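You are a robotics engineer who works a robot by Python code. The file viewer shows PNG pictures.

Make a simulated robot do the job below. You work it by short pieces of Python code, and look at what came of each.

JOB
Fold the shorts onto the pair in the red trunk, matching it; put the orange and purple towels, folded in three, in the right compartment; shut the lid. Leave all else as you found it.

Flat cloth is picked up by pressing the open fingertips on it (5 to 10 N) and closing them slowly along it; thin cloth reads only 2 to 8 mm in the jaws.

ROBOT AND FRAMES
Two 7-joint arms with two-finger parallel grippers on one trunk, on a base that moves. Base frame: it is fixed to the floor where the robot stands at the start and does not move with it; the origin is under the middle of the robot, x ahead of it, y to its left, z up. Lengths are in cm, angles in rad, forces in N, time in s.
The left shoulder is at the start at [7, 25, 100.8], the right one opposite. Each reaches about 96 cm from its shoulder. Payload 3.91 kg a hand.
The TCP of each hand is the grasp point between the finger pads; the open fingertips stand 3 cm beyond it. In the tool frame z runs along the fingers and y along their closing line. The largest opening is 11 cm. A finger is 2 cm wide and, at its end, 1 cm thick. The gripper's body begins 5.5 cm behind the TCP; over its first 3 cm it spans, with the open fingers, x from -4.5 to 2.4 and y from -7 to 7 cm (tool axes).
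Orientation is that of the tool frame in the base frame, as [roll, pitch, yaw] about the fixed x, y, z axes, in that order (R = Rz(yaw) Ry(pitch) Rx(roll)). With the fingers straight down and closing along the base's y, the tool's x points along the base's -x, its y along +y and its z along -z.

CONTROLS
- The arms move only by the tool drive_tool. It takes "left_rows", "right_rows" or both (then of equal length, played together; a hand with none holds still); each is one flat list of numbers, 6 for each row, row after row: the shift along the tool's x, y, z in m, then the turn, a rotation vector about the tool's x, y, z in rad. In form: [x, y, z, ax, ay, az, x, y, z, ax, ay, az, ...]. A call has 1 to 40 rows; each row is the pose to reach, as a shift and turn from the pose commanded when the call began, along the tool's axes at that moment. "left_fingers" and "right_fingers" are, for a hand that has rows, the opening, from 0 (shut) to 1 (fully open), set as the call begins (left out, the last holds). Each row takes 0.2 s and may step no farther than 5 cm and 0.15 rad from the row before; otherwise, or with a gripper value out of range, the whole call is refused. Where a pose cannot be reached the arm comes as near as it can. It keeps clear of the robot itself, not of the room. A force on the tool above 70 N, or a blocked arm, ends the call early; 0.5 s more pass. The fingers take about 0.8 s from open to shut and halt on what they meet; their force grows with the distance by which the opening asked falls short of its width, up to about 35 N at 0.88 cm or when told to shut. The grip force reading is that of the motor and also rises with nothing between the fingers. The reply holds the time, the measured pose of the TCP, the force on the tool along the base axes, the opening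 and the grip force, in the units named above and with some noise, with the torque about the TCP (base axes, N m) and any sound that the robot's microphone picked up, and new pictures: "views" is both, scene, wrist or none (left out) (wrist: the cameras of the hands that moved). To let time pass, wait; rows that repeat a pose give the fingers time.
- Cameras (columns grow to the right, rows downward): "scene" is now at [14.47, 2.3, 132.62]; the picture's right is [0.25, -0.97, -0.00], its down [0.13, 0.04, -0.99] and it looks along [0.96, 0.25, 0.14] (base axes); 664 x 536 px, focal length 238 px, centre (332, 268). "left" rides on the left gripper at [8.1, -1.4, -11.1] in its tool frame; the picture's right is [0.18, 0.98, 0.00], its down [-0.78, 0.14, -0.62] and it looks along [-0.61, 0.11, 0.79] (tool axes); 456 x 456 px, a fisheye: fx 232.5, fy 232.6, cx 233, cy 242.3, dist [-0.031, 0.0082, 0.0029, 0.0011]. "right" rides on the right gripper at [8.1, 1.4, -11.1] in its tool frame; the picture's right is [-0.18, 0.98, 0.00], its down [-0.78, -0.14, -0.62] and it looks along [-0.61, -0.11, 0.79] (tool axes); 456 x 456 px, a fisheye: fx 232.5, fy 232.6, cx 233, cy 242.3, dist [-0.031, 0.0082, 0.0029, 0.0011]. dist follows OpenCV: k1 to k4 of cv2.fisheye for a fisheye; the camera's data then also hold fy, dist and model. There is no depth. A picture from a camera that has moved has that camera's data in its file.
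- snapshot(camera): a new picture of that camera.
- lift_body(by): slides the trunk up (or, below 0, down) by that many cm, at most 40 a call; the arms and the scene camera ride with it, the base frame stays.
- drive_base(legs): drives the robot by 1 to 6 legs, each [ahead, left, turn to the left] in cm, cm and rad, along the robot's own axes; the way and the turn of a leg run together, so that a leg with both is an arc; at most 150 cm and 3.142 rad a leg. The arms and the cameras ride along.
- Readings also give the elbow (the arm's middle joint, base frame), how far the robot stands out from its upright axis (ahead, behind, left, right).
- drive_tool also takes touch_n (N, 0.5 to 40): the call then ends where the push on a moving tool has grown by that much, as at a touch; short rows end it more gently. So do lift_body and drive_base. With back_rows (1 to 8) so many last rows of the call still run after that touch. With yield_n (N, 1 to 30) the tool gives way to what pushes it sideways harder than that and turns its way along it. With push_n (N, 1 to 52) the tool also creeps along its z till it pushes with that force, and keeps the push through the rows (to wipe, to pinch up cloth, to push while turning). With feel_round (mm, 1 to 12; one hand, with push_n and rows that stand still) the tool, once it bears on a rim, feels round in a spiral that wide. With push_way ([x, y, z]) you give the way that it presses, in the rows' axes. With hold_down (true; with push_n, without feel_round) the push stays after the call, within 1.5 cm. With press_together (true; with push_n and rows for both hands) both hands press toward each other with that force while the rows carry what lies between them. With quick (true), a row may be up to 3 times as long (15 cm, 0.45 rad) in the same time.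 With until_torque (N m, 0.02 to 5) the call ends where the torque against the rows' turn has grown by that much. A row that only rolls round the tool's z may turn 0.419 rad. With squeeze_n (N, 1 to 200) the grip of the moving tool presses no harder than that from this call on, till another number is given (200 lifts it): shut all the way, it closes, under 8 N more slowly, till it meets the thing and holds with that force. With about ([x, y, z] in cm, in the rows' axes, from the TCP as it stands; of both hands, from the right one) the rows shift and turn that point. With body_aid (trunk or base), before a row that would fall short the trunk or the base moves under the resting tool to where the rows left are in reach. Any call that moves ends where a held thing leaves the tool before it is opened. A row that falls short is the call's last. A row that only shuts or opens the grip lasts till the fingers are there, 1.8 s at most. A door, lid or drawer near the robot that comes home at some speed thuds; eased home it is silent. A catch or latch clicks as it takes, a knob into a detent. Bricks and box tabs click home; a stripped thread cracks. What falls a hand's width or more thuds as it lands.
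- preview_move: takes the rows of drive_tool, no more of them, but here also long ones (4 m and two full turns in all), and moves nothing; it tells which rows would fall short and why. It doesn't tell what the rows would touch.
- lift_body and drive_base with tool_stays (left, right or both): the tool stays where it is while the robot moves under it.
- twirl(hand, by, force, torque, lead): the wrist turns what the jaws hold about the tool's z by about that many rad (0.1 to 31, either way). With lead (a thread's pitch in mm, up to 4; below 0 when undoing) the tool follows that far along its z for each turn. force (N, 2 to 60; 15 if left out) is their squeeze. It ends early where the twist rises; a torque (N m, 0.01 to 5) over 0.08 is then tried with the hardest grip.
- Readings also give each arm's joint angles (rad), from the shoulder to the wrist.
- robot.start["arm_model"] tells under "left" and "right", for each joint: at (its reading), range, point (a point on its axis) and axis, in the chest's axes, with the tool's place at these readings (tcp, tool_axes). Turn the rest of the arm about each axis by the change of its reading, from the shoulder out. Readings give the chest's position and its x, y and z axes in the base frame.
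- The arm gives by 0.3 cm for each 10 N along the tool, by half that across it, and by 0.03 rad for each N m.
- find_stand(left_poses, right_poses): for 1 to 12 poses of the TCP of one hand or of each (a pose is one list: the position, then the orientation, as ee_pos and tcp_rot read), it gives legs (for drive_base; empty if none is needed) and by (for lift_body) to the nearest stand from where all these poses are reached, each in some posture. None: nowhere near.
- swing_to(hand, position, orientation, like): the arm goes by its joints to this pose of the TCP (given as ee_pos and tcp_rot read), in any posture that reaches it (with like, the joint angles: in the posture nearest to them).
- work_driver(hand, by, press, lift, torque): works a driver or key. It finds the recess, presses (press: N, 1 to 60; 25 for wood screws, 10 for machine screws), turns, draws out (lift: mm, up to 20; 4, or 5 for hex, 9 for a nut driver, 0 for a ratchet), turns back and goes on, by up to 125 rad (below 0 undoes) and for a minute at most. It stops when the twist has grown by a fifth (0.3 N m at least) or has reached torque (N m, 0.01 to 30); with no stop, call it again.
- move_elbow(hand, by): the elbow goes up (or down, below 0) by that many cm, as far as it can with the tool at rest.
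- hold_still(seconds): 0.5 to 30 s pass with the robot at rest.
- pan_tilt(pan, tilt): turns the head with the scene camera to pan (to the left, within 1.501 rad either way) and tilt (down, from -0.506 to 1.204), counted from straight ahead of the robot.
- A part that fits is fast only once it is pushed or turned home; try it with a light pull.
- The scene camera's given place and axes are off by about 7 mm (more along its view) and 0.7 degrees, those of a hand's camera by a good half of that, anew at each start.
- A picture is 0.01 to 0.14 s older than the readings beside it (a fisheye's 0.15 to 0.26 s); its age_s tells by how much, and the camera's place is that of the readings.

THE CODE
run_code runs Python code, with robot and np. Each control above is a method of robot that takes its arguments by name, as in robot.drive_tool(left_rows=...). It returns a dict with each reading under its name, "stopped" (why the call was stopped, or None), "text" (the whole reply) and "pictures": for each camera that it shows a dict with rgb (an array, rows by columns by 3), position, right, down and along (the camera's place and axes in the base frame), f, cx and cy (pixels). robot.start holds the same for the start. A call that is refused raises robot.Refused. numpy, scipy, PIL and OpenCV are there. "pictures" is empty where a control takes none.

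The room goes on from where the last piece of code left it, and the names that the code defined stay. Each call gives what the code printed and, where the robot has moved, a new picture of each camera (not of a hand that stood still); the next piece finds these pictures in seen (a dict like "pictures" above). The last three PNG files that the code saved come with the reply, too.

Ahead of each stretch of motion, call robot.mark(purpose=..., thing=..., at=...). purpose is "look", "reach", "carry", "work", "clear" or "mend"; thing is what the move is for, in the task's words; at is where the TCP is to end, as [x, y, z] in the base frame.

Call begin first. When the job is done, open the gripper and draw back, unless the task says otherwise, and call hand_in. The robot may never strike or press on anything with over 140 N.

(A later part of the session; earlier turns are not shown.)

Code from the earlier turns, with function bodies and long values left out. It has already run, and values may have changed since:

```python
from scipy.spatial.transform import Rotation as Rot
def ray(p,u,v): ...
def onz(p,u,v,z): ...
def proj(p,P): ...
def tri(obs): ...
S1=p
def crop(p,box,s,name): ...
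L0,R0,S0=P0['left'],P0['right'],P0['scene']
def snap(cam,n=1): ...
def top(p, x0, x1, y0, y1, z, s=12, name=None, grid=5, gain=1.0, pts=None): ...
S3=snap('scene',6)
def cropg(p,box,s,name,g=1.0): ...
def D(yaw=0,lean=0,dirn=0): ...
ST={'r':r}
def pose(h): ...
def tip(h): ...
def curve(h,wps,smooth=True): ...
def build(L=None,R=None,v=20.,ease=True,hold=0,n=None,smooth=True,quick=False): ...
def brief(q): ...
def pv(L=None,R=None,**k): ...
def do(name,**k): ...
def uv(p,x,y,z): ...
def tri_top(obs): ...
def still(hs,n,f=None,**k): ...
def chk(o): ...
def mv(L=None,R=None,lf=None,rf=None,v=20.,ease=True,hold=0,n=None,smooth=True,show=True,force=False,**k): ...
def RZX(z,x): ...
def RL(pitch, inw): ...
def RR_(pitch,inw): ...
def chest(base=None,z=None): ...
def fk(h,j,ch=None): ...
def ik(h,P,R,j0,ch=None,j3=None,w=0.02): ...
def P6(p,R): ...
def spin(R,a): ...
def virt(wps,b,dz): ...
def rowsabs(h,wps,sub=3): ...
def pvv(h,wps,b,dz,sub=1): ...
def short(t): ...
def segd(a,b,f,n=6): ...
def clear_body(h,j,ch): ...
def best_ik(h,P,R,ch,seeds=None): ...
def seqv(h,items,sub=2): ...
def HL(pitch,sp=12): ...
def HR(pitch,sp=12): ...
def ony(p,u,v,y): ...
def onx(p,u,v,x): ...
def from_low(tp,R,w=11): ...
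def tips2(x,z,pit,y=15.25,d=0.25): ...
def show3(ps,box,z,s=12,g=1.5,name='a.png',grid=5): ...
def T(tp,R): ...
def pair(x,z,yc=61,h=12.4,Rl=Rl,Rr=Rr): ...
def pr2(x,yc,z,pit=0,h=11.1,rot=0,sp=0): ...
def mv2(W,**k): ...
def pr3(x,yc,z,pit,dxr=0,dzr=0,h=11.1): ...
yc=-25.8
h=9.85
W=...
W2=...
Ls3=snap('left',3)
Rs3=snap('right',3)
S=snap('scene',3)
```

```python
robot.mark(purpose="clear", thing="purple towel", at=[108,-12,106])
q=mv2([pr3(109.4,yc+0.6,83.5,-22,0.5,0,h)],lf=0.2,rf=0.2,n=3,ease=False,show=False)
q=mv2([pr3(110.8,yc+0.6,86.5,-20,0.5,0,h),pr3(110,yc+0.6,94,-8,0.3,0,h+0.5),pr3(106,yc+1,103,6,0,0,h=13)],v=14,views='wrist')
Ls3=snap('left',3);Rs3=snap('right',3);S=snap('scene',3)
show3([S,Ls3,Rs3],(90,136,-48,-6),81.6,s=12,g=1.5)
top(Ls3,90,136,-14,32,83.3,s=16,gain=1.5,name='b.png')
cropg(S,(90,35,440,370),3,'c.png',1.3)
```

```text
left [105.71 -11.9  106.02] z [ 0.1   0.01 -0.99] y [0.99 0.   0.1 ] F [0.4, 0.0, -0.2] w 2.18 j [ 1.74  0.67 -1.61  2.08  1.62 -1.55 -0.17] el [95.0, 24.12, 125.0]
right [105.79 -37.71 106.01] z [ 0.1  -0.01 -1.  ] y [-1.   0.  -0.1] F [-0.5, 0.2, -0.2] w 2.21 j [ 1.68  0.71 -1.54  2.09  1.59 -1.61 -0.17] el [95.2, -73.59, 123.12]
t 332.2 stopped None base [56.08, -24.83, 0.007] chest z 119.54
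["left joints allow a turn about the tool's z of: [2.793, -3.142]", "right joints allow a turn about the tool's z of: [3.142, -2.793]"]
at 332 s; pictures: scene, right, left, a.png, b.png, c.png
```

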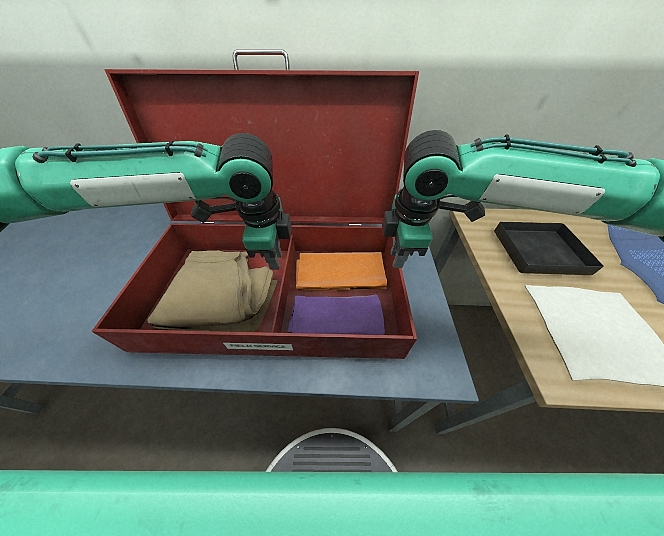

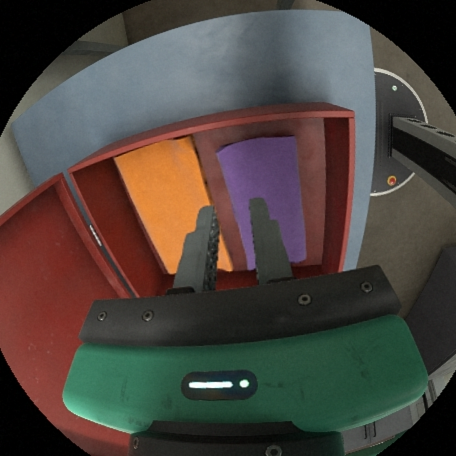

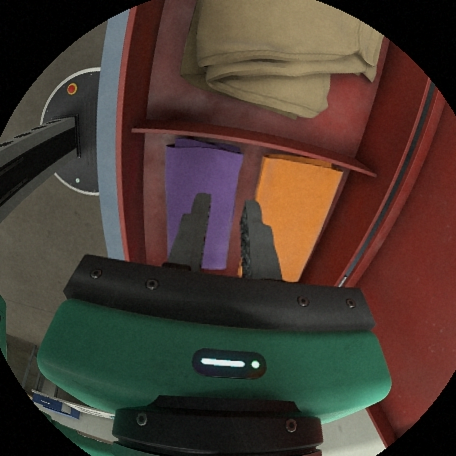

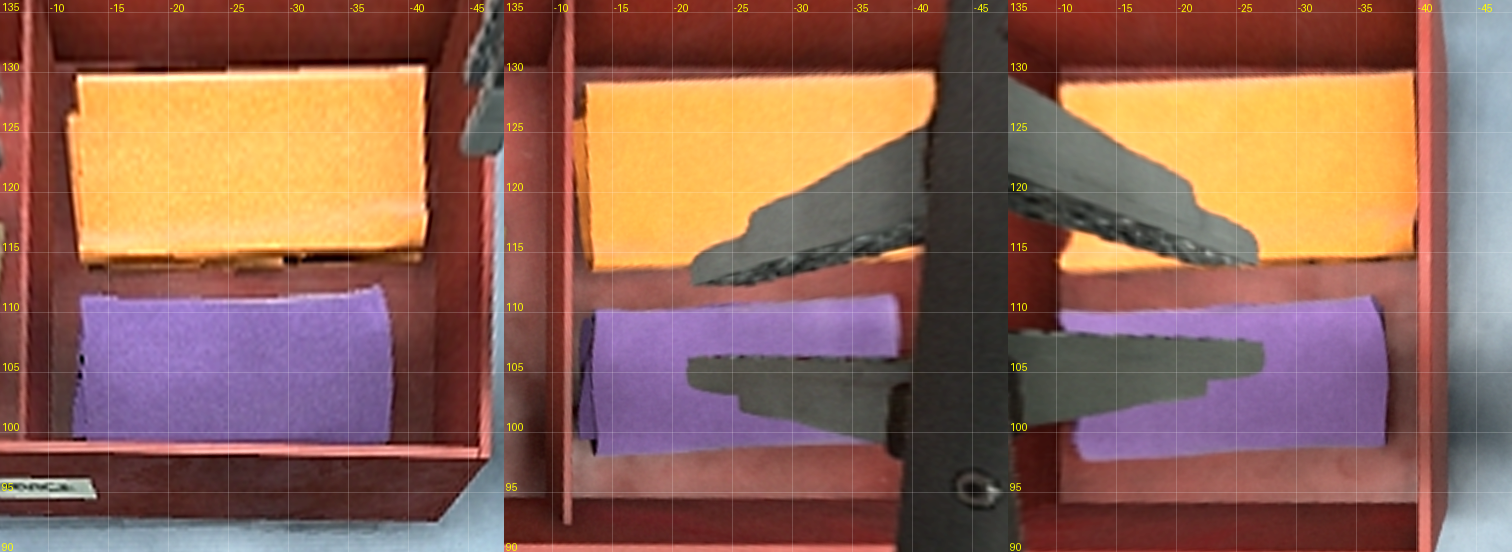

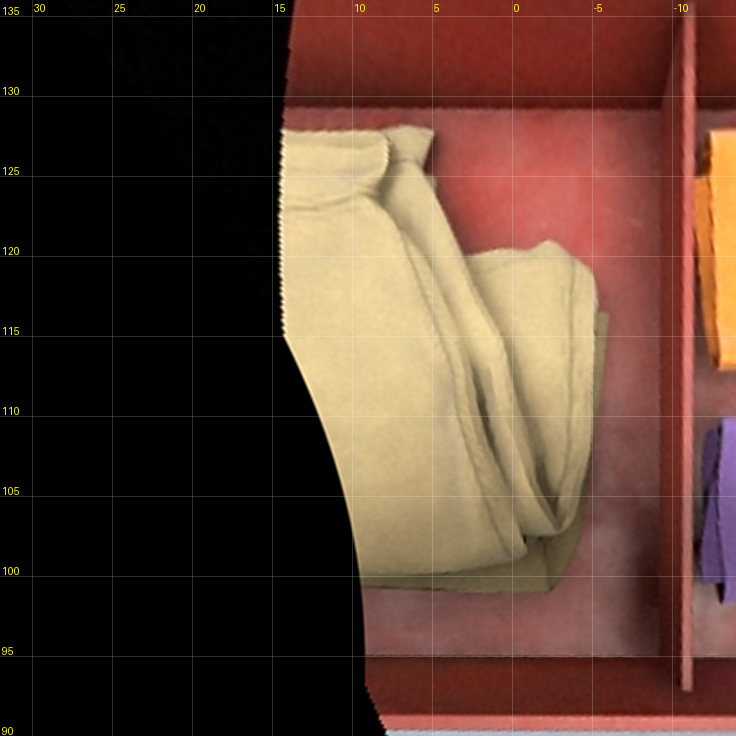

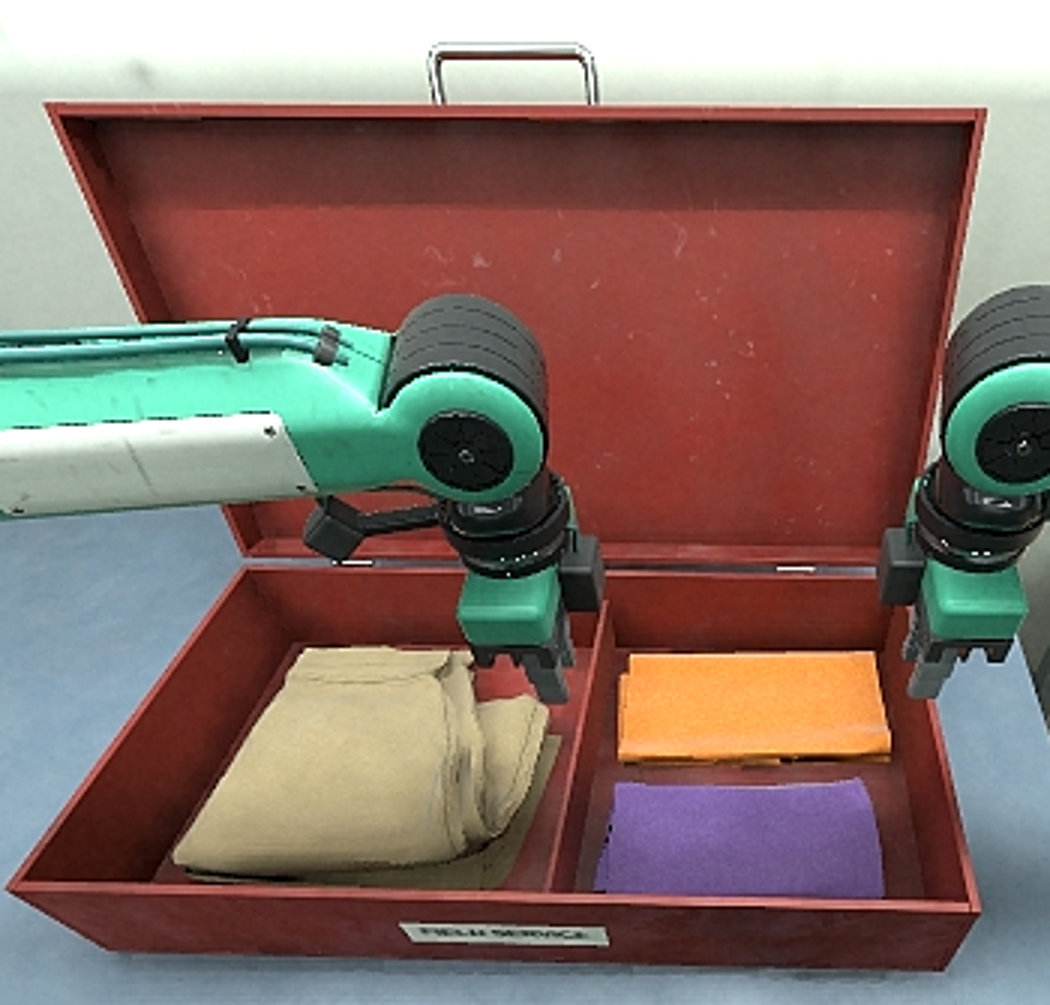

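```python
cropg(S,(222,40,302,80),12,'a.png',1.0);cropg(S3,(490,65,570,105),12,'b.png',1.0)
print('hingeL',tri([(S,207.3,222.7),(S3,402.5,228.2),(S1,375,227.5)]),'hingeR',tri([(S,355.3,224.5),(S3,539,229.5),(S1,485,237)]))
print('lid rim top L',tri([(S,105.5,69.5),(S3,381.5,94),(S1,359.5,144)]),'R',tri([(S,418.5,71.5),(S1,541.5,142.5),(S0,499,308)]))
print('bar L',tri([(S,235,51.5),(S3,507,79),(S1,428,136.3)]),'bar R',tri([(S,286.5,52),(S3,552.5,79.3),(S1,456.5,136.3)]))
print('front rim',tri([(S,92.5,331),(S3,373,332),(S1,328,253.5)]),tri([(S,416.5,338.5),(S1,560.5,282.5),(S0,590,469)]))
```

```text
hingeL (array([131.71,  16.77,  93.24]), [0.0756371723432089, 0.12524282898213995, 0.15316950410159982]) hingeR (array([131.1 , -31.53,  93.2 ]), [0.29501873137184886, 0.0689511111910807, 0.26790779267520687])
lid rim top L (array([140.84,  28.79, 130.56]), [0.21224793369578196, 0.20558637986204684, 0.382519119320097]) R (array([140.01, -43.96, 130.06]), [0.5747822049416674, 0.35225128159013847, 0.5924246623678996])
bar L (array([141.91,  -1.88, 133.41]), [0.20955509801542022, 0.020847152849463892, 0.19128599204479518]) bar R (array([142.2 , -13.46, 133.27]), [0.24874931223060526, 0.031313260852705374, 0.2315444948550226])
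front rim (array([94.34, 30.25, 91.77]), [0.008075606097069402, 0.9506764774747137, 0.9463908012453127]) (array([ 93.06, -42.94,  92.02]), [0.14749194634099447, 0.3294700532602298, 0.3312167539138116])
at 332 s; pictures: a.png, b.png
```

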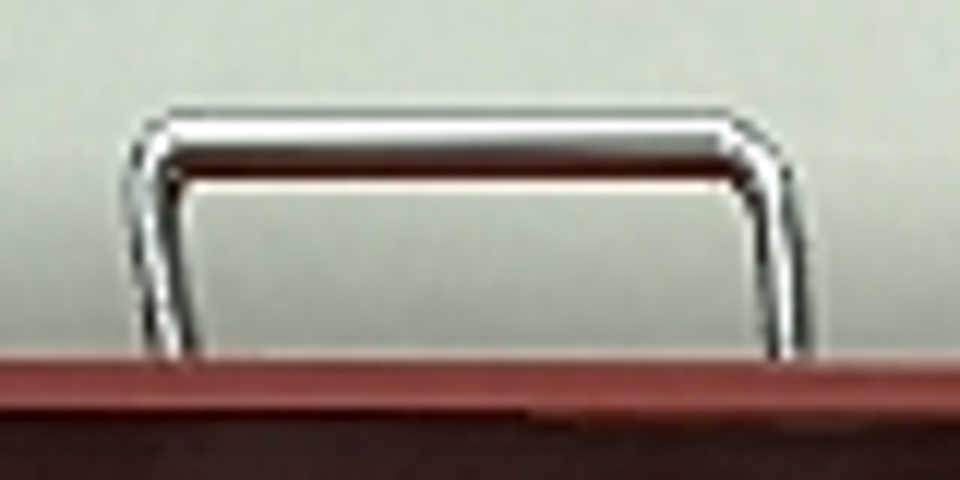

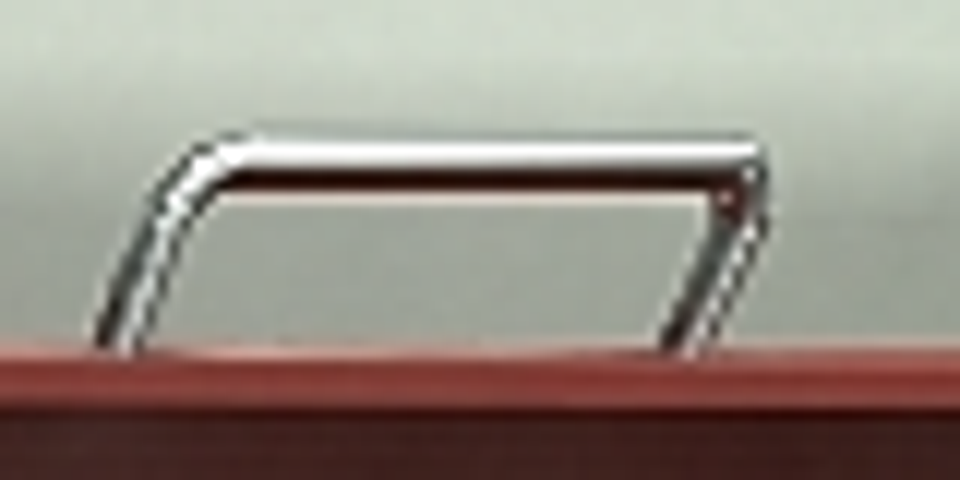

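```python
cropg(Ls3,(325,260,365,300),12,'a.png',1.5);cropg(Rs3,(75,215,115,255),12,'b.png',1.5)
H=np.array([131.3,-7.5,93.1]);B=np.array([143.0,-7.6,133.5])
def arcpose(B,H,ang,pit,depth=1.3):
    # ang: degrees closed from the open position; the bar sits 'depth' beyond the TCP
    P=H+Rot.from_euler('y',-np.radians(ang)).as_matrix()@(B-H); R=HL(pit,0)
    return (P-depth*R[:,2],R)
b0=ST['r']['robot x, y, heading']
for dz,p0,p1 in [(15,42,72),(20,42,72),(15,45,60)]:
    w=[((118,-8,138),HL(30,0)),((136,-7.6,141),HL(p0,0))]+[arcpose(B,H,a,p0+(p1-p0)*a/104) for a in np.linspace(0,104,9)]
    print(dz,p0,p1,seqv('left',[(w,b0,dz)]))
print(arcpose(B,H,103.6,72))
```

```text
15 42 72 left hand would fall short: row 15, 16, 17, 18, 19, 20, 21, 22 (row 15: joint 4 at its end (1 is at the shoulder); short by 4.7 cm and 0.035 rad; another posture of the arm reaches the last pose; with body_aid the robot looks for a place from which the rows are in reach)
20 42 72 left hand would fall short: row 15, 16, 17, 18, 19, 20, 21, 22 (row 15: joint 4 at its end (1 is at the shoulder); short by 4.9 cm and 0.035 rad; another posture of the arm reaches the last pose; with body_aid the robot looks for a place from which the rows are in reach)
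15 45 60 left hand would fall short: row 15, 16, 17, 18, 19, 20, 21, 22 (row 15: joint 4 at its end (1 is at the shoulder); short by 3.4 cm and 0.017 rad; another posture of the arm reaches the last pose; with body_aid the robot looks for a place from which the rows are in reach)
(array([88.05, -7.6 , 95.37]), array([[ 0.  ,  0.31,  0.95],
       [ 1.  , -0.  ,  0.  ],
       [ 0.  ,  0.95, -0.31]]))
at 332 s; pictures: scene, a.png, b.png
```

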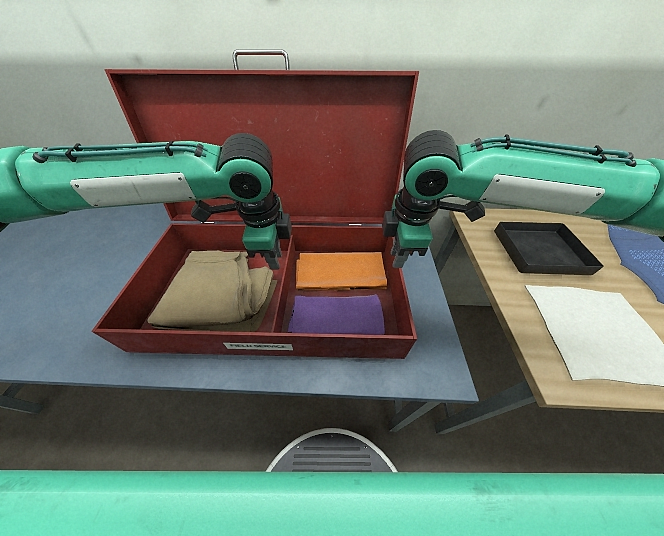

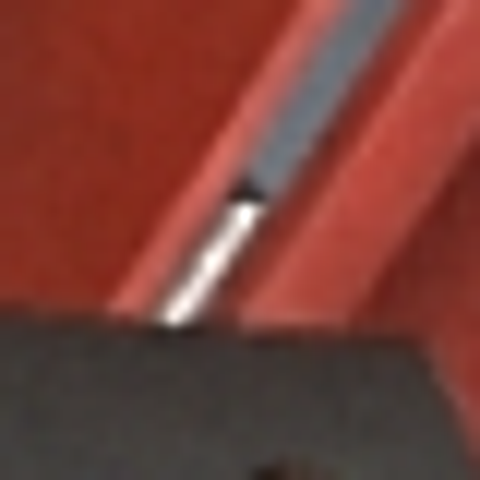

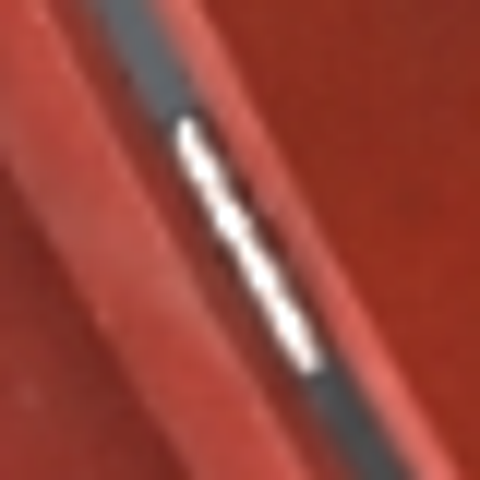

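```python
print('knuckle end',tri([(Ls3,325+250/12,260+195/12),(Rs3,75+315/12,215+372/12)]))
for b,dz,p0,p1 in [((56,-7,0),15,42,72),((57,-7,0),15,42,66),((57,-7,0),20,42,72)]:
    w=[((118,-2,136),HL(25,0)),((136,-7.6,141),HL(p0,0))]+[arcpose(B,H,a,p0+(p1-p0)*a/104) for a in np.linspace(0,104,9)]
    print(b,dz,p0,p1,seqv('left',[(w,b,dz)]),seqv('right',[([((98,-58,116),HR(10,0))],b,dz)]))
```

```text
knuckle end (array([131.54, -28.42,  92.67]), [0.100234640383525, 0.10023464038351367])
(56, -7, 0) 15 42 72 left hand would fall short: row 19, 20, 21, 22 (row 19: the arm would meet the robot's body; short by 3.9 cm and 0.035 rad; another posture of the arm reaches the last pose; with body_aid the robot looks for a place from which the rows are in reach) every row is in reach
(57, -7, 0) 15 42 66 left hand would fall short: row 19, 20, 21, 22 (row 19: the arm would meet the robot's body; short by 4.5 cm and 0.017 rad; another posture of the arm reaches the last pose; with body_aid the robot looks for a place from which the rows are in reach) every row is in reach
(57, -7, 0) 20 42 72 left hand would fall short: row 18, 19, 20, 21, 22 (row 18: the arm would meet the robot's body; short by 1.0 cm and 0.0 rad; another posture of the arm reaches the last pose; with body_aid the robot looks for a place from which the rows are in reach) every row is in reach
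at 332 s; pictures: scene
```

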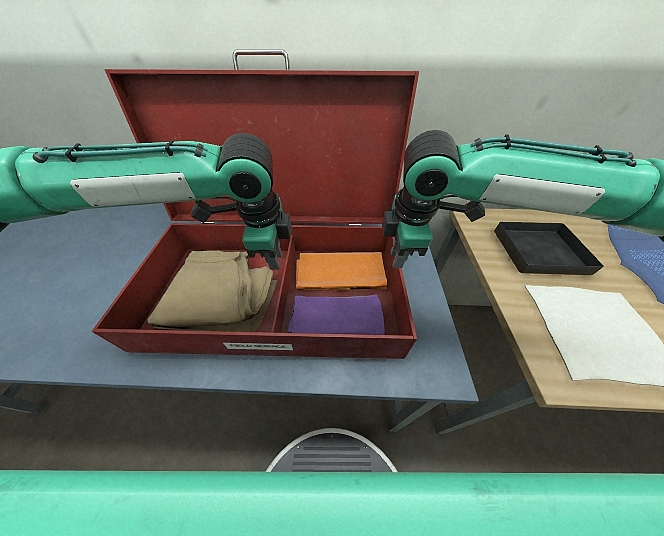

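```python
import inspect
p=robot.snapshot(camera='scene')
pp=p['pictures']['scene'] if 'pictures' in p else p
from PIL import Image
Image.fromarray(pp['rgb']).resize((1328,1072)).save('s0.png')
print(H,B)
```

```text
[131.3  -7.5  93.1] [143.   -7.6 133.5]
at 332 s; pictures: s0.png
```

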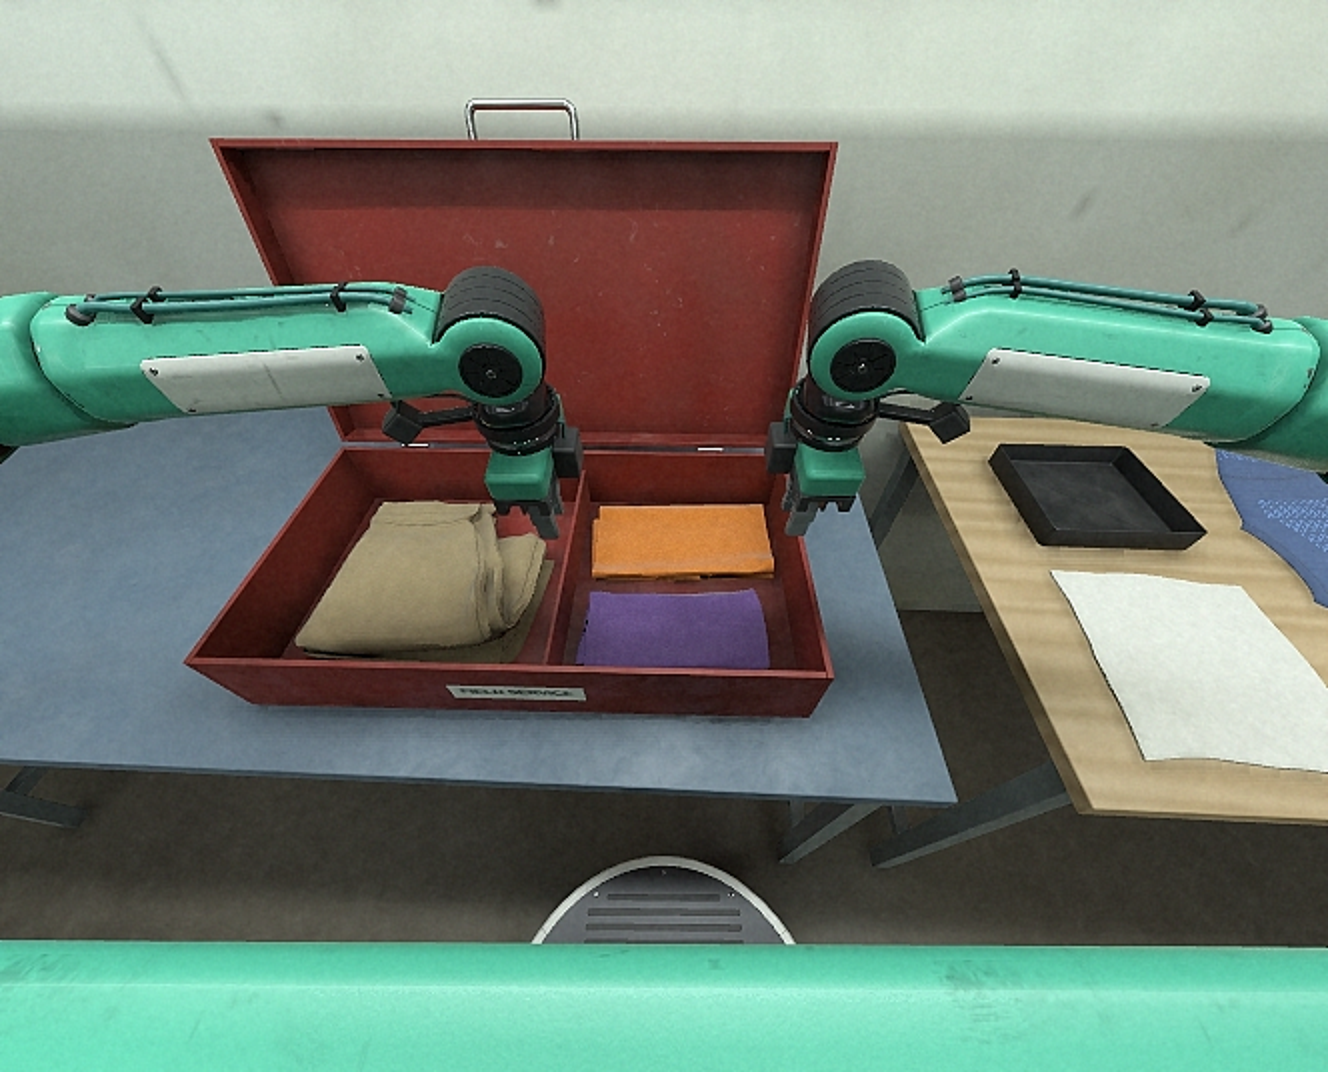

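```python
H=np.array([131.4,-7.6,92.9]); B=np.array([142.6,-7.6,133.5])
def arcp(ang,pit,sp=0,depth=1.3,B_=None,H_=None):
    B_=B if B_ is None else B_; H_=H if H_ is None else H_
    P=H_+Rot.from_euler('y',-np.radians(ang)).as_matrix()@(B_-H_); R=HL(pit,sp)
    return (P-depth*R[:,2],R)
print(arcp(0,42),arcp(103.6,60))
def path(p0,p1,sp,n=9):
    w=[(np.array([118,-2,136.]),HL(25,sp)),(arcp(0,p0,sp,depth=7))]
    for a in np.linspace(0,103.6,n):
        w.append(arcp(a,p0+(p1-p0)*a/103.6,sp))
    return w
import time
t0=time.time()
for bx,by in [(56.08,-24.83),(52,-24.83),(49,-24.83),(52,-15),(49,-15),(49,-7)]:
    for dz in (10,):
        for sp in (0,20):
            t=seqv('left',[(path(45,55,sp),(bx,by,0),dz)],sub=2)
            print(bx,by,dz,sp,'|',t[:330].replace('\n',' '))
print(time.time()-t0)
```

```text
(array([141.73,  -7.6 , 134.47]), array([[ 0.  ,  0.74,  0.67],
       [ 1.  , -0.  ,  0.  ],
       [ 0.  ,  0.67, -0.74]])) (array([88.18, -7.6 , 94.89]), array([[ 0.  ,  0.5 ,  0.87],
       [ 1.  , -0.  ,  0.  ],
       [ 0.  ,  0.87, -0.5 ]]))
56.08 -24.83 10 0 | left hand would fall short: row 15, 16, 17, 18, 19, 20, 21, 22 (row 15: joint 4 at its end (1 is at the shoulder); short by 1.9 cm and 0.0 rad; the last pose is in reach with the trunk moved by 5.0 cm; with body_aid the robot looks for a place from which the rows are in reach)
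56.08 -24.83 10 20 | left hand would fall short: row 15, 16, 17, 18, 19, 20, 21, 22 (row 15: joint 4 at its end (1 is at the shoulder); short by 2.4 cm and 0.0 rad; the last pose is in reach with the trunk moved by 5.0 cm; with body_aid the robot looks for a place from which the rows are in reach)
52 -24.83 10 0 | left hand would fall short: row 16, 17, 18, 19, 20, 21, 22 (row 16: joint 4 at its end (1 is at the shoulder); short by 2.3 cm and 0.0 rad; another posture of the arm reaches the last pose; with body_aid the robot looks for a place from which the rows are in reach)
52 -24.83 10 20 | left hand would fall short: row 16, 17, 18, 19, 20, 21, 22 (row 16: joint 4 at its end (1 is at the shoulder); short by 2.8 cm and 0.0 rad; another posture of the arm reaches the last pose; with body_aid the robot looks for a place from which the rows are in reach)
49 -24.83 10 0 | left hand would fall short: row 17, 18, 19, 20, 21, 22 (row 17: joint 4 at its end (1 is at the shoulder); short by 3.3 cm and 0.017 rad; another posture of the arm reaches the last pose; with body_aid the robot looks for a place from which the rows are in reach)
49 -24.83 10 20 | left hand would fall short: row 17, 18, 19, 20, 21, 22 (row 17: joint 4 at its end (1 is at the shoulder); short by 3.7 cm and 0.017 rad; another posture of the arm reaches the last pose; with body_aid the robot looks for a place from which the rows are in reach)
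52 -15 10 0 | left hand would fall short: row 18, 19, 20, 21, 22 (row 18: joint 4 at its end (1 is at the shoulder); short by 4.2 cm and 0.017 rad; another posture of the arm reaches the last pose; with body_aid the robot looks for a place from which the rows are in reach)
52 -15 10 20 | left hand would fall short: row 17, 18, 19, 20, 21, 22 (row 17: joint 4 at its end (1 is at the shoulder); short by 4.9 cm and 0.017 rad; another posture of the arm reaches the last pose; with body_aid the robot looks for a place from which the rows are in reach)
49 -15 10 0 | every row is in reach
49 -15 10 20 | left hand would fall short: row 18, 19, 20, 21, 22 (row 18: joint 4 at its end (1 is at the shoulder); short by 4.8 cm and 0.017 rad; another posture of the arm reaches the last pose; with body_aid the robot looks for a place from which the rows are in reach)
49 -7 10 0 | left hand would fall short: row 6 (row 6: the arm is stretched; short by 3.0 cm and 0.0 rad; another posture of the arm reaches the last pose; with body_aid the robot looks for a place from which the rows are in reach)
49 -7 10 20 | every row is in reach
4.039043426513672
at 332 s; pictures: scene
```

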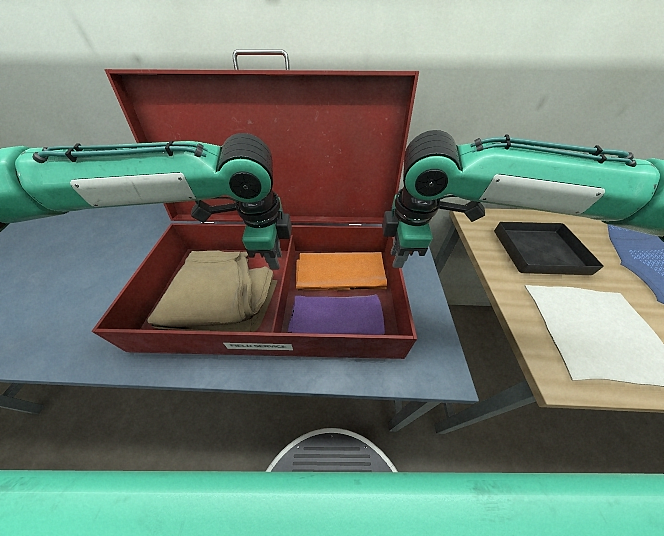

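```python
def arcph(h,ang,pit,sp=0,depth=1.3,B_=None,H_=None):
    B_=B if B_ is None else B_; H_=H if H_ is None else H_
    P=H_+Rot.from_euler('y',-np.radians(ang)).as_matrix()@(B_-H_); R=(HL if h=='left' else HR)(pit,sp)
    return (P-depth*R[:,2],R)
def pathh(h,p0,p1,sp,n=9):
    HH=HL if h=='left' else HR
    w=[(np.array([118,-2 if h=='left' else -22,136.]),HH(25,sp)),(arcph(h,0,p0,sp,depth=7))]
    for a in np.linspace(0,104.5,n):
        w.append(arcph(h,a,p0+(p1-p0)*a/104.5,sp))
    return w
import re
def short(t):
    if 'every row' in t: return 'OK'
    m=re.search(r'row ([\d, ]+) \(row \d+: ([^;]*); short by ([\d.]+)',t)
    if not m: return t[:80]
    r=m.group(1).split(', ')
    return f"{r[0]}-{r[-1]}:{m.group(2)[:12]}:{m.group(3)}"
t0=time.time()
for h,stands in (('right',[(56.08,-24.83),(56,-18),(52,-18),(52,-12)]),('left',[(49,-15),(47,-15),(49,-11),(51,-11),(47,-20)])):
  for bx,by in stands:
    for dz in (0,8,16):
        out=[]
        for (p0,p1,sp) in ((45,50,0),(45,50,15),(50,35,0),(50,35,15)):
            out.append(short(seqv(h,[(pathh(h,p0,p1,sp),(bx,by,0),dz)],sub=2)))
        print(h,bx,by,dz,out)
print(time.time()-t0)
```

```text
right 56.08 -24.83 0 ['4-22:the arm woul:5.6', '4-22:the arm is s:0.8', '4-22:the arm woul:3.5', '6-22:joint 2 at i:3.1']
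right 56.08 -24.83 8 ['4-22:the arm woul:1.6', '6-22:joint 2 at i:0.7', '5-22:the arm woul:1.9', '12-22:the arm woul:3.3']
right 56.08 -24.83 16 ['6-22:joint 2 at i:2.9', '11-22:the arm woul:3.4', '6-22:joint 2 at i:0.6', '11-22:the arm woul:3.3']
right 56 -18 0 ['4-22:the arm is s:0.5', '14-22:the arm woul:3.3', '6-22:the arm woul:1.3', '14-22:the arm woul:3.3']
right 56 -18 8 ['12-22:the arm woul:3.6', '12-22:the arm woul:2.7', '12-22:the arm woul:3.3', '12-22:the arm woul:2.5']
right 56 -18 16 ['11-22:the arm woul:3.0', '11-22:the arm woul:0.3', '11-22:the arm woul:2.8', '12-22:the arm woul:5.1']
right 52 -18 0 ['4-22:the arm is s:5.0', '4-22:joint 4 at i:1.4', '4-22:the arm is s:2.4', '5-22:the arm is s:0.8']
right 52 -18 8 ['4-22:joint 2 at i:0.8', '6-22:the arm is s:1.8', '6-22:joint 2 at i:2.9', '13-22:the arm woul:3.7']
right 52 -18 16 ['6-22:joint 2 at i:2.3', '12-22:the arm woul:1.0', '12-22:the arm woul:4.2', '12-22:the arm woul:0.4']
right 52 -12 0 ['4-6:the arm is s:1.4', '6-6:joint 4 at i:2.9', '6-6:joint 4 at i:3.0', 'OK']
right 52 -12 8 ['6-22:the arm is s:0.8', 'OK', '14-22:the arm woul:2.8', 'OK']
right 52 -12 16 ['14-14:the arm woul:2.6', 'OK', '14-15:the arm woul:2.4', 'OK']
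left 49 -15 0 ['5-22:joint 4 at i:2.9', '5-22:the arm is s:0.6', '6-6:the arm is s:1.3', '19-22:joint 4 at i:1.3']
left 49 -15 8 ['OK', '18-22:joint 4 at i:3.3', 'OK', '19-20:joint 4 at i:2.1']
left 49 -15 16 ['OK', 'OK', 'OK', 'OK']
left 47 -15 0 ['4-6:the arm is s:2.9', '4-22:the arm is s:1.5', '5-6:joint 4 at i:2.5', '5-20:the arm is s:0.6']
left 47 -15 8 ['5-6:joint 4 at i:0.5', '6-20:the arm is s:1.8', 'OK', 'OK']
left 47 -15 16 ['OK', 'OK', 'OK', 'OK']
left 49 -11 0 ['4-6:the arm is s:1.8', '5-22:joint 4 at i:2.4', '5-6:the arm is s:0.7', '6-6:the arm is s:1.3']
left 49 -11 8 ['6-6:joint 4 at i:1.6', 'OK', 'OK', 'OK']
left 49 -11 16 ['OK', 'OK', 'OK', 'OK']
left 51 -11 0 ['5-6:joint 4 at i:1.0', '6-22:the arm is s:0.7', 'OK', '20-22:joint 4 at i:4.8']
left 51 -11 8 ['OK', '18-22:joint 4 at i:2.4', 'OK', 'OK']
left 51 -11 16 ['OK', 'OK', 'OK', 'OK']
left 47 -20 0 ['4-22:the arm is s:1.5', '4-22:joint 4 at i:0.7', '6-21:joint 4 at i:2.9', '6-22:the arm is s:2.3']
left 47 -20 8 ['6-21:joint 4 at i:1.0', '6-22:the arm is s:0.5', 'OK', '19-20:joint 4 at i:2.0']
left 47 -20 16 ['OK', 'OK', 'OK', 'OK']
35.14030385017395
at 332 s; pictures: scene
```

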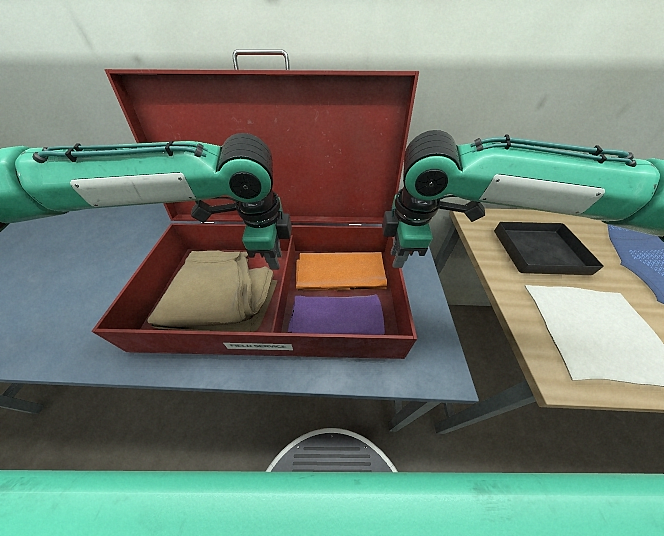

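```python
for bx,by in [(49.5,-13),(48.5,-13),(50.5,-13),(49.5,-14.5),(49.5,-11.5)]:
    for dz in (14,17,20):
        out=[]
        for (p0,p1,sp) in ((42,50,0),(42,60,0),(38,50,0),(42,55,8)):
            out.append(short(seqv('left',[(pathh('left',p0,p1,sp),(bx,by,0),dz)],sub=2)))
        print(bx,by,dz,out)
for P in [(92,-56,120),(88,-56,118),(95,-57,122)]:
    print(P,seqv('right',[([(np.array(P,float),HR(10,0))],(49.5,-13,0),17)],sub=4)[:200])
```

```text
49.5 -13 14 ['OK', 'OK', '6-6:joint 4 at i:1.0', 'OK']
49.5 -13 17 ['OK', 'OK', 'OK', 'OK']
49.5 -13 20 ['OK', 'OK', 'OK', 'OK']
48.5 -13 14 ['6-6:joint 4 at i:0.4', '6-6:joint 4 at i:0.4', '5-6:joint 4 at i:0.5', 'OK']
48.5 -13 17 ['OK', 'OK', '6-6:the arm is s:1.8', 'OK']
48.5 -13 20 ['OK', 'OK', '6-6:the arm is s:0.7', 'OK']
50.5 -13 14 ['OK', 'OK', 'OK', 'OK']
50.5 -13 17 ['OK', 'OK', 'OK', 'OK']
50.5 -13 20 ['OK', 'OK', 'OK', 'OK']
49.5 -14.5 14 ['OK', 'OK', 'OK', 'OK']
49.5 -14.5 17 ['OK', 'OK', 'OK', 'OK']
49.5 -14.5 20 ['OK', 'OK', 'OK', 'OK']
49.5 -11.5 14 ['OK', 'OK', '6-6:joint 4 at i:1.9', 'OK']
49.5 -11.5 17 ['OK', 'OK', '6-6:joint 4 at i:0.6', 'OK']
49.5 -11.5 20 ['OK', 'OK', 'OK', 'OK']
(92, -56, 120) every row is in reach
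(88, -56, 118) every row is in reach
(95, -57, 122) every row is in reach
at 332 s; pictures: scene
```

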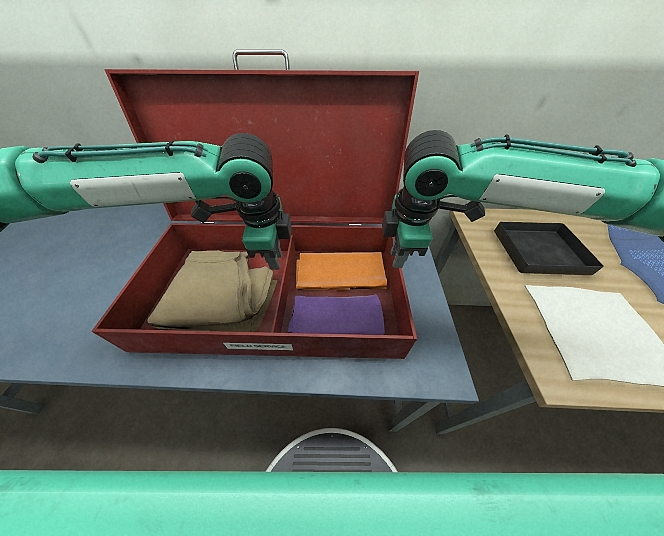

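```python
robot.mark(purpose='reach',thing='lid handle',at=[141.7,-7.6,134.5])
q=do('lift_body',by=18)
b=q['robot x, y, heading']
d=Rot.from_euler('z',-b[2]).as_matrix()@np.array([50.5-b[0],-13.5-b[1],0])
q=do('drive_base',legs=[[float(d[0]),float(d[1]),0.0]])
print(q['text'])
```

```text
left [105.77 -11.89 123.95] z [ 0.1   0.01 -1.  ] y [1.  0.  0.1] F [0.2, -0.4, -0.2] w 2.18 j [ 1.75  0.67 -1.62  2.08  1.62 -1.55 -0.17] el [94.9, 24.12, 143.21]
right [105.86 -37.72 123.9 ] z [ 0.1  -0.01 -1.  ] y [-1.   0.  -0.1] F [-0.4, 0.1, -0.2] w 2.21 j [ 1.68  0.71 -1.54  2.09  1.59 -1.6  -0.17] el [95.18, -73.6, 141.21]
t 335.0 stopped None base [56.08, -24.83, 0.007] chest z 137.54
left [100.1   -0.55 124.02] z [ 0.1   0.01 -0.99] y [0.99 0.   0.1 ] F [0.4, 0.0, -0.3] w 2.18 j [ 1.75  0.67 -1.62  2.08  1.62 -1.54 -0.17] el [89.3, 35.51, 143.19]
right [100.23 -26.34 124.02] z [ 0.1  -0.01 -1.  ] y [-1.   0.  -0.1] F [-0.7, 0.4, -0.2] w 2.21 j [ 1.69  0.7  -1.54  2.09  1.59 -1.6  -0.17] el [89.6, -62.3, 141.3]
t 336.9 stopped None base [50.25, -13.37, 0.007] chest z 137.55
time_s: 336.9
left_ee_pos: [100.1, -0.55, 124.02]
left_tcp_rot: [3.038, -0.005, 1.574]
left_force: [0.4, 0.0, -0.3]
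left_ft_torque: [-0.01, 0.05, 0.01]
left_gripper_width: 2.18
left_finger_force: 0.0
left_joint angles: [1.749, 0.672, -1.618, 2.082, 1.616, -1.545, -0.168]
left_elbow: [89.3, 35.51, 143.19]
right_ee_pos: [100.23, -26.34, 124.02]
right_tcp_rot: [-3.044, -0.007, -1.574]
right_force: [-0.7, 0.4, -0.2]
right_ft_torque: [-0.04, -0.09, 0.0]
right_gripper_width: 2.21
right_finger_force: 0.0
right_joint angles: [1.686, 0.705, -1.545, 2.094, 1.595, -1.604, -0.171]
right_elbow: [89.6, -62.3, 141.3]
trunk travel left (down, up): [-81.1, 12.9]
robot x, y, heading: [50.25, -13.37, 0.007]
stands out: [55.0, 29.0, 55.0, 56.0]
chest position: [51.15, -13.19, 137.55]
chest axes: [[1.0, 0.0086, -0.004], [-0.0086, 1.0, 0.0002], [0.004, -0.0001, 1.0]]
head pan, tilt: [0.002, 0.848]
at 337 s; pictures: scene, right, left
```

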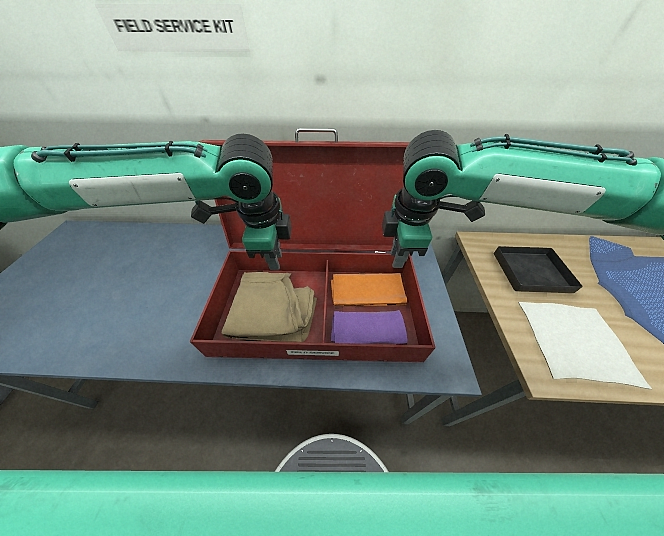

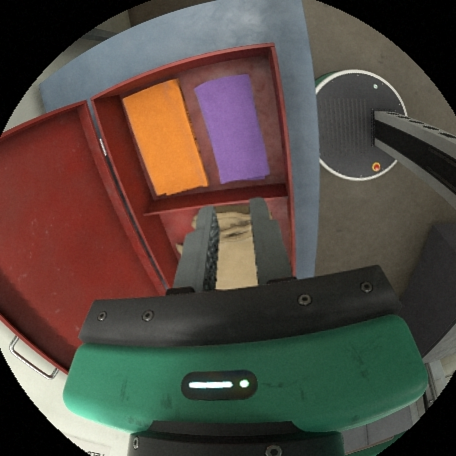

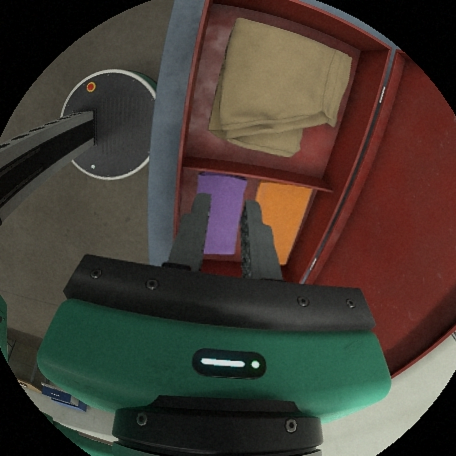

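```python
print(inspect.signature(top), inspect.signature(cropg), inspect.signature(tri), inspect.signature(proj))
ps=snap('scene',4); pl=snap('left',4); pr=snap('right',4)
PS1,PL1,PR1=ps,pl,pr
Image.fromarray(ps['rgb']).crop((185,240,445,370)).resize((1300,650),Image.LANCZOS).save('a.png')
Image.fromarray(pl['rgb']).crop((170,0,400,200)).resize((1150,1000),Image.LANCZOS).save('b.png')
Image.fromarray(ps['rgb']).crop((280,115,355,155)).resize((1200,640),Image.LANCZOS).save('c.png')
print(proj(ps,[142.6,-1.9,133.5]),proj(ps,[142.6,-13.5,133.5]))
```

```text
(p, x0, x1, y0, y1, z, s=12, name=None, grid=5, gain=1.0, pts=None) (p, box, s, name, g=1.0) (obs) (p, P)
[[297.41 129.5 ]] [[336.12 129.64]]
at 337 s; pictures: a.png, b.png, c.png
```

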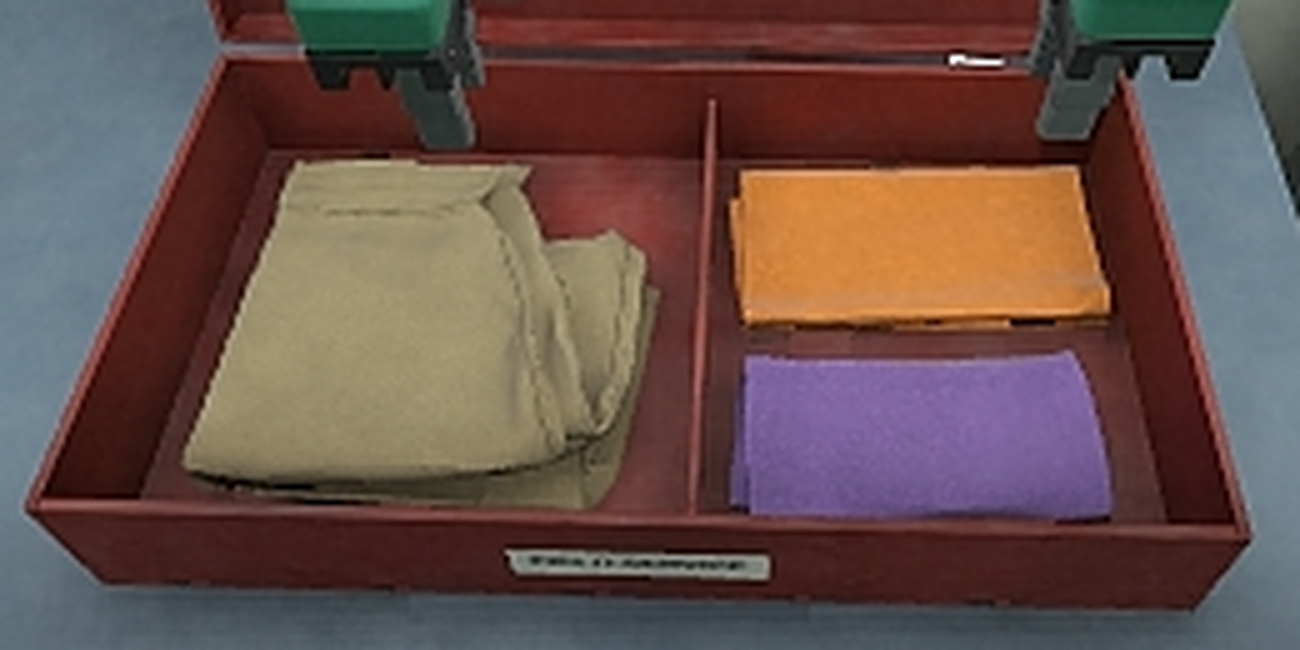

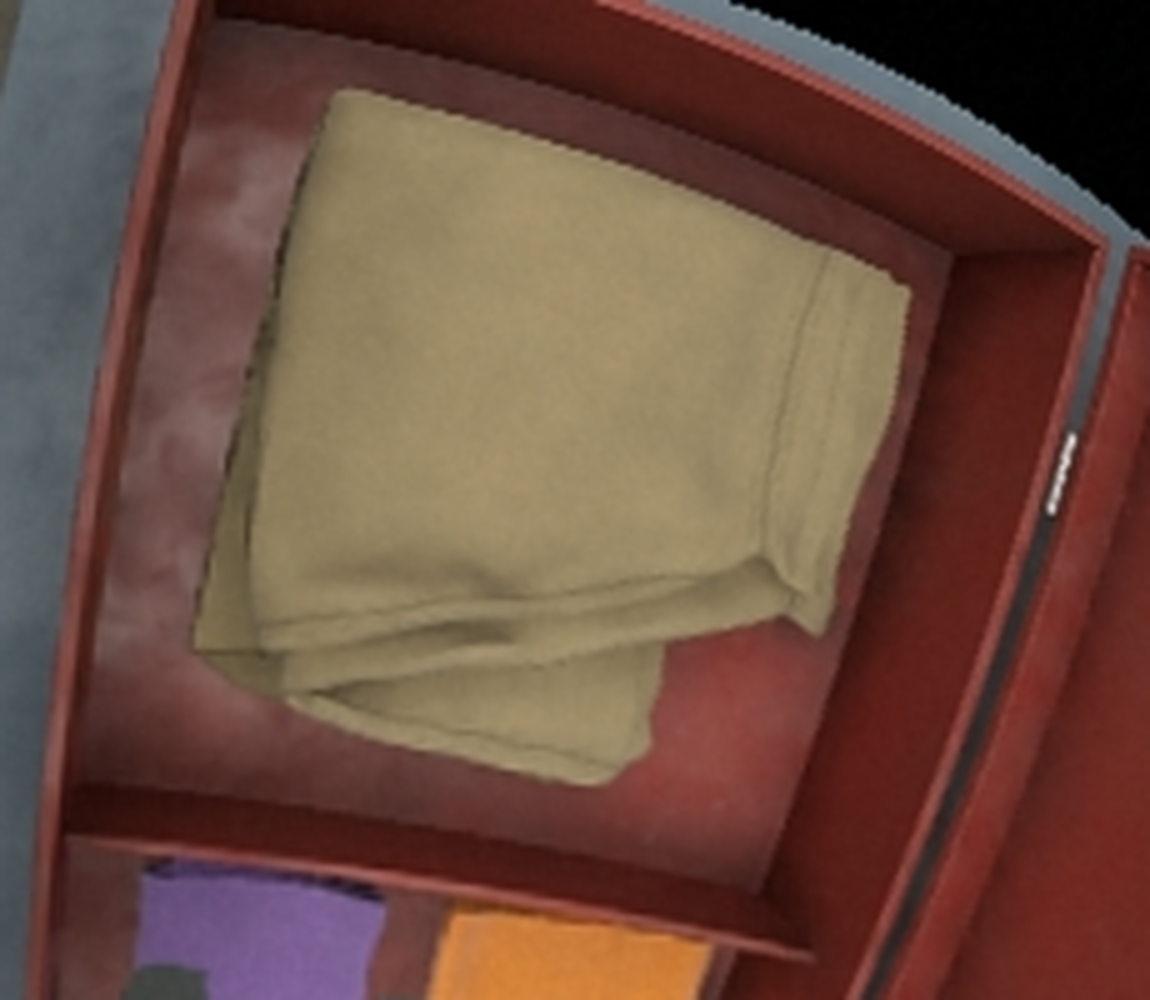

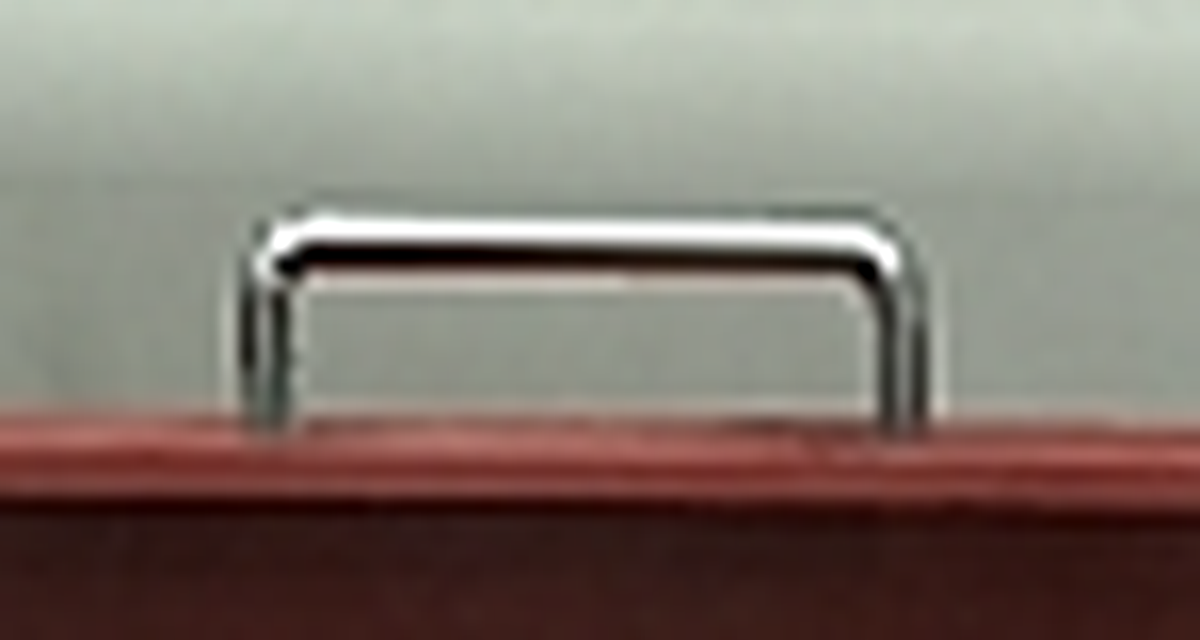

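```python
robot.mark(purpose='reach',thing='lid handle',at=[141.7,-7.6,134.5])
pre=arcph('left',0,42,0,depth=8)
print(pre[0])
Lw=[(np.array([118,-4,134.5]),HL(24,0)),pre]
Rw=[(np.array([97,-42,123.]),HR(8,0)),(np.array([91,-56,121.]),HR(10,0))]
pv(Lw,Rw)
q=mv(Lw,Rw,lf=0.29,v=20)
```

```text
[137.25  -7.6  139.45]
every row is in reach
left [137.16  -7.59 139.46] z [ 0.67  0.   -0.74] y [0.74 0.   0.67] F [1.1, 0.9, -0.5] w 3.16 j [ 1.82  0.15 -1.6   0.9   1.25 -1.2  -0.76] el [96.01, 16.1, 147.51]
right [ 90.89 -55.91 121.  ] z [ 0.17 -0.   -0.98] y [-0.98  0.   -0.17] F [-0.4, 0.2, -0.1] w 2.21 j [ 1.61  1.63 -1.53  2.33  1.51 -1.5  -0.86] el [57.79, -78.2, 137.71]
t 340.7 stopped None base [50.25, -13.39, 0.007] chest z 137.57
["left joints allow a turn about the tool's z of: [2.269, -3.84]", "right joints allow a turn about the tool's z of: [3.84, -2.094]"]
at 341 s; pictures: scene, right, left
```

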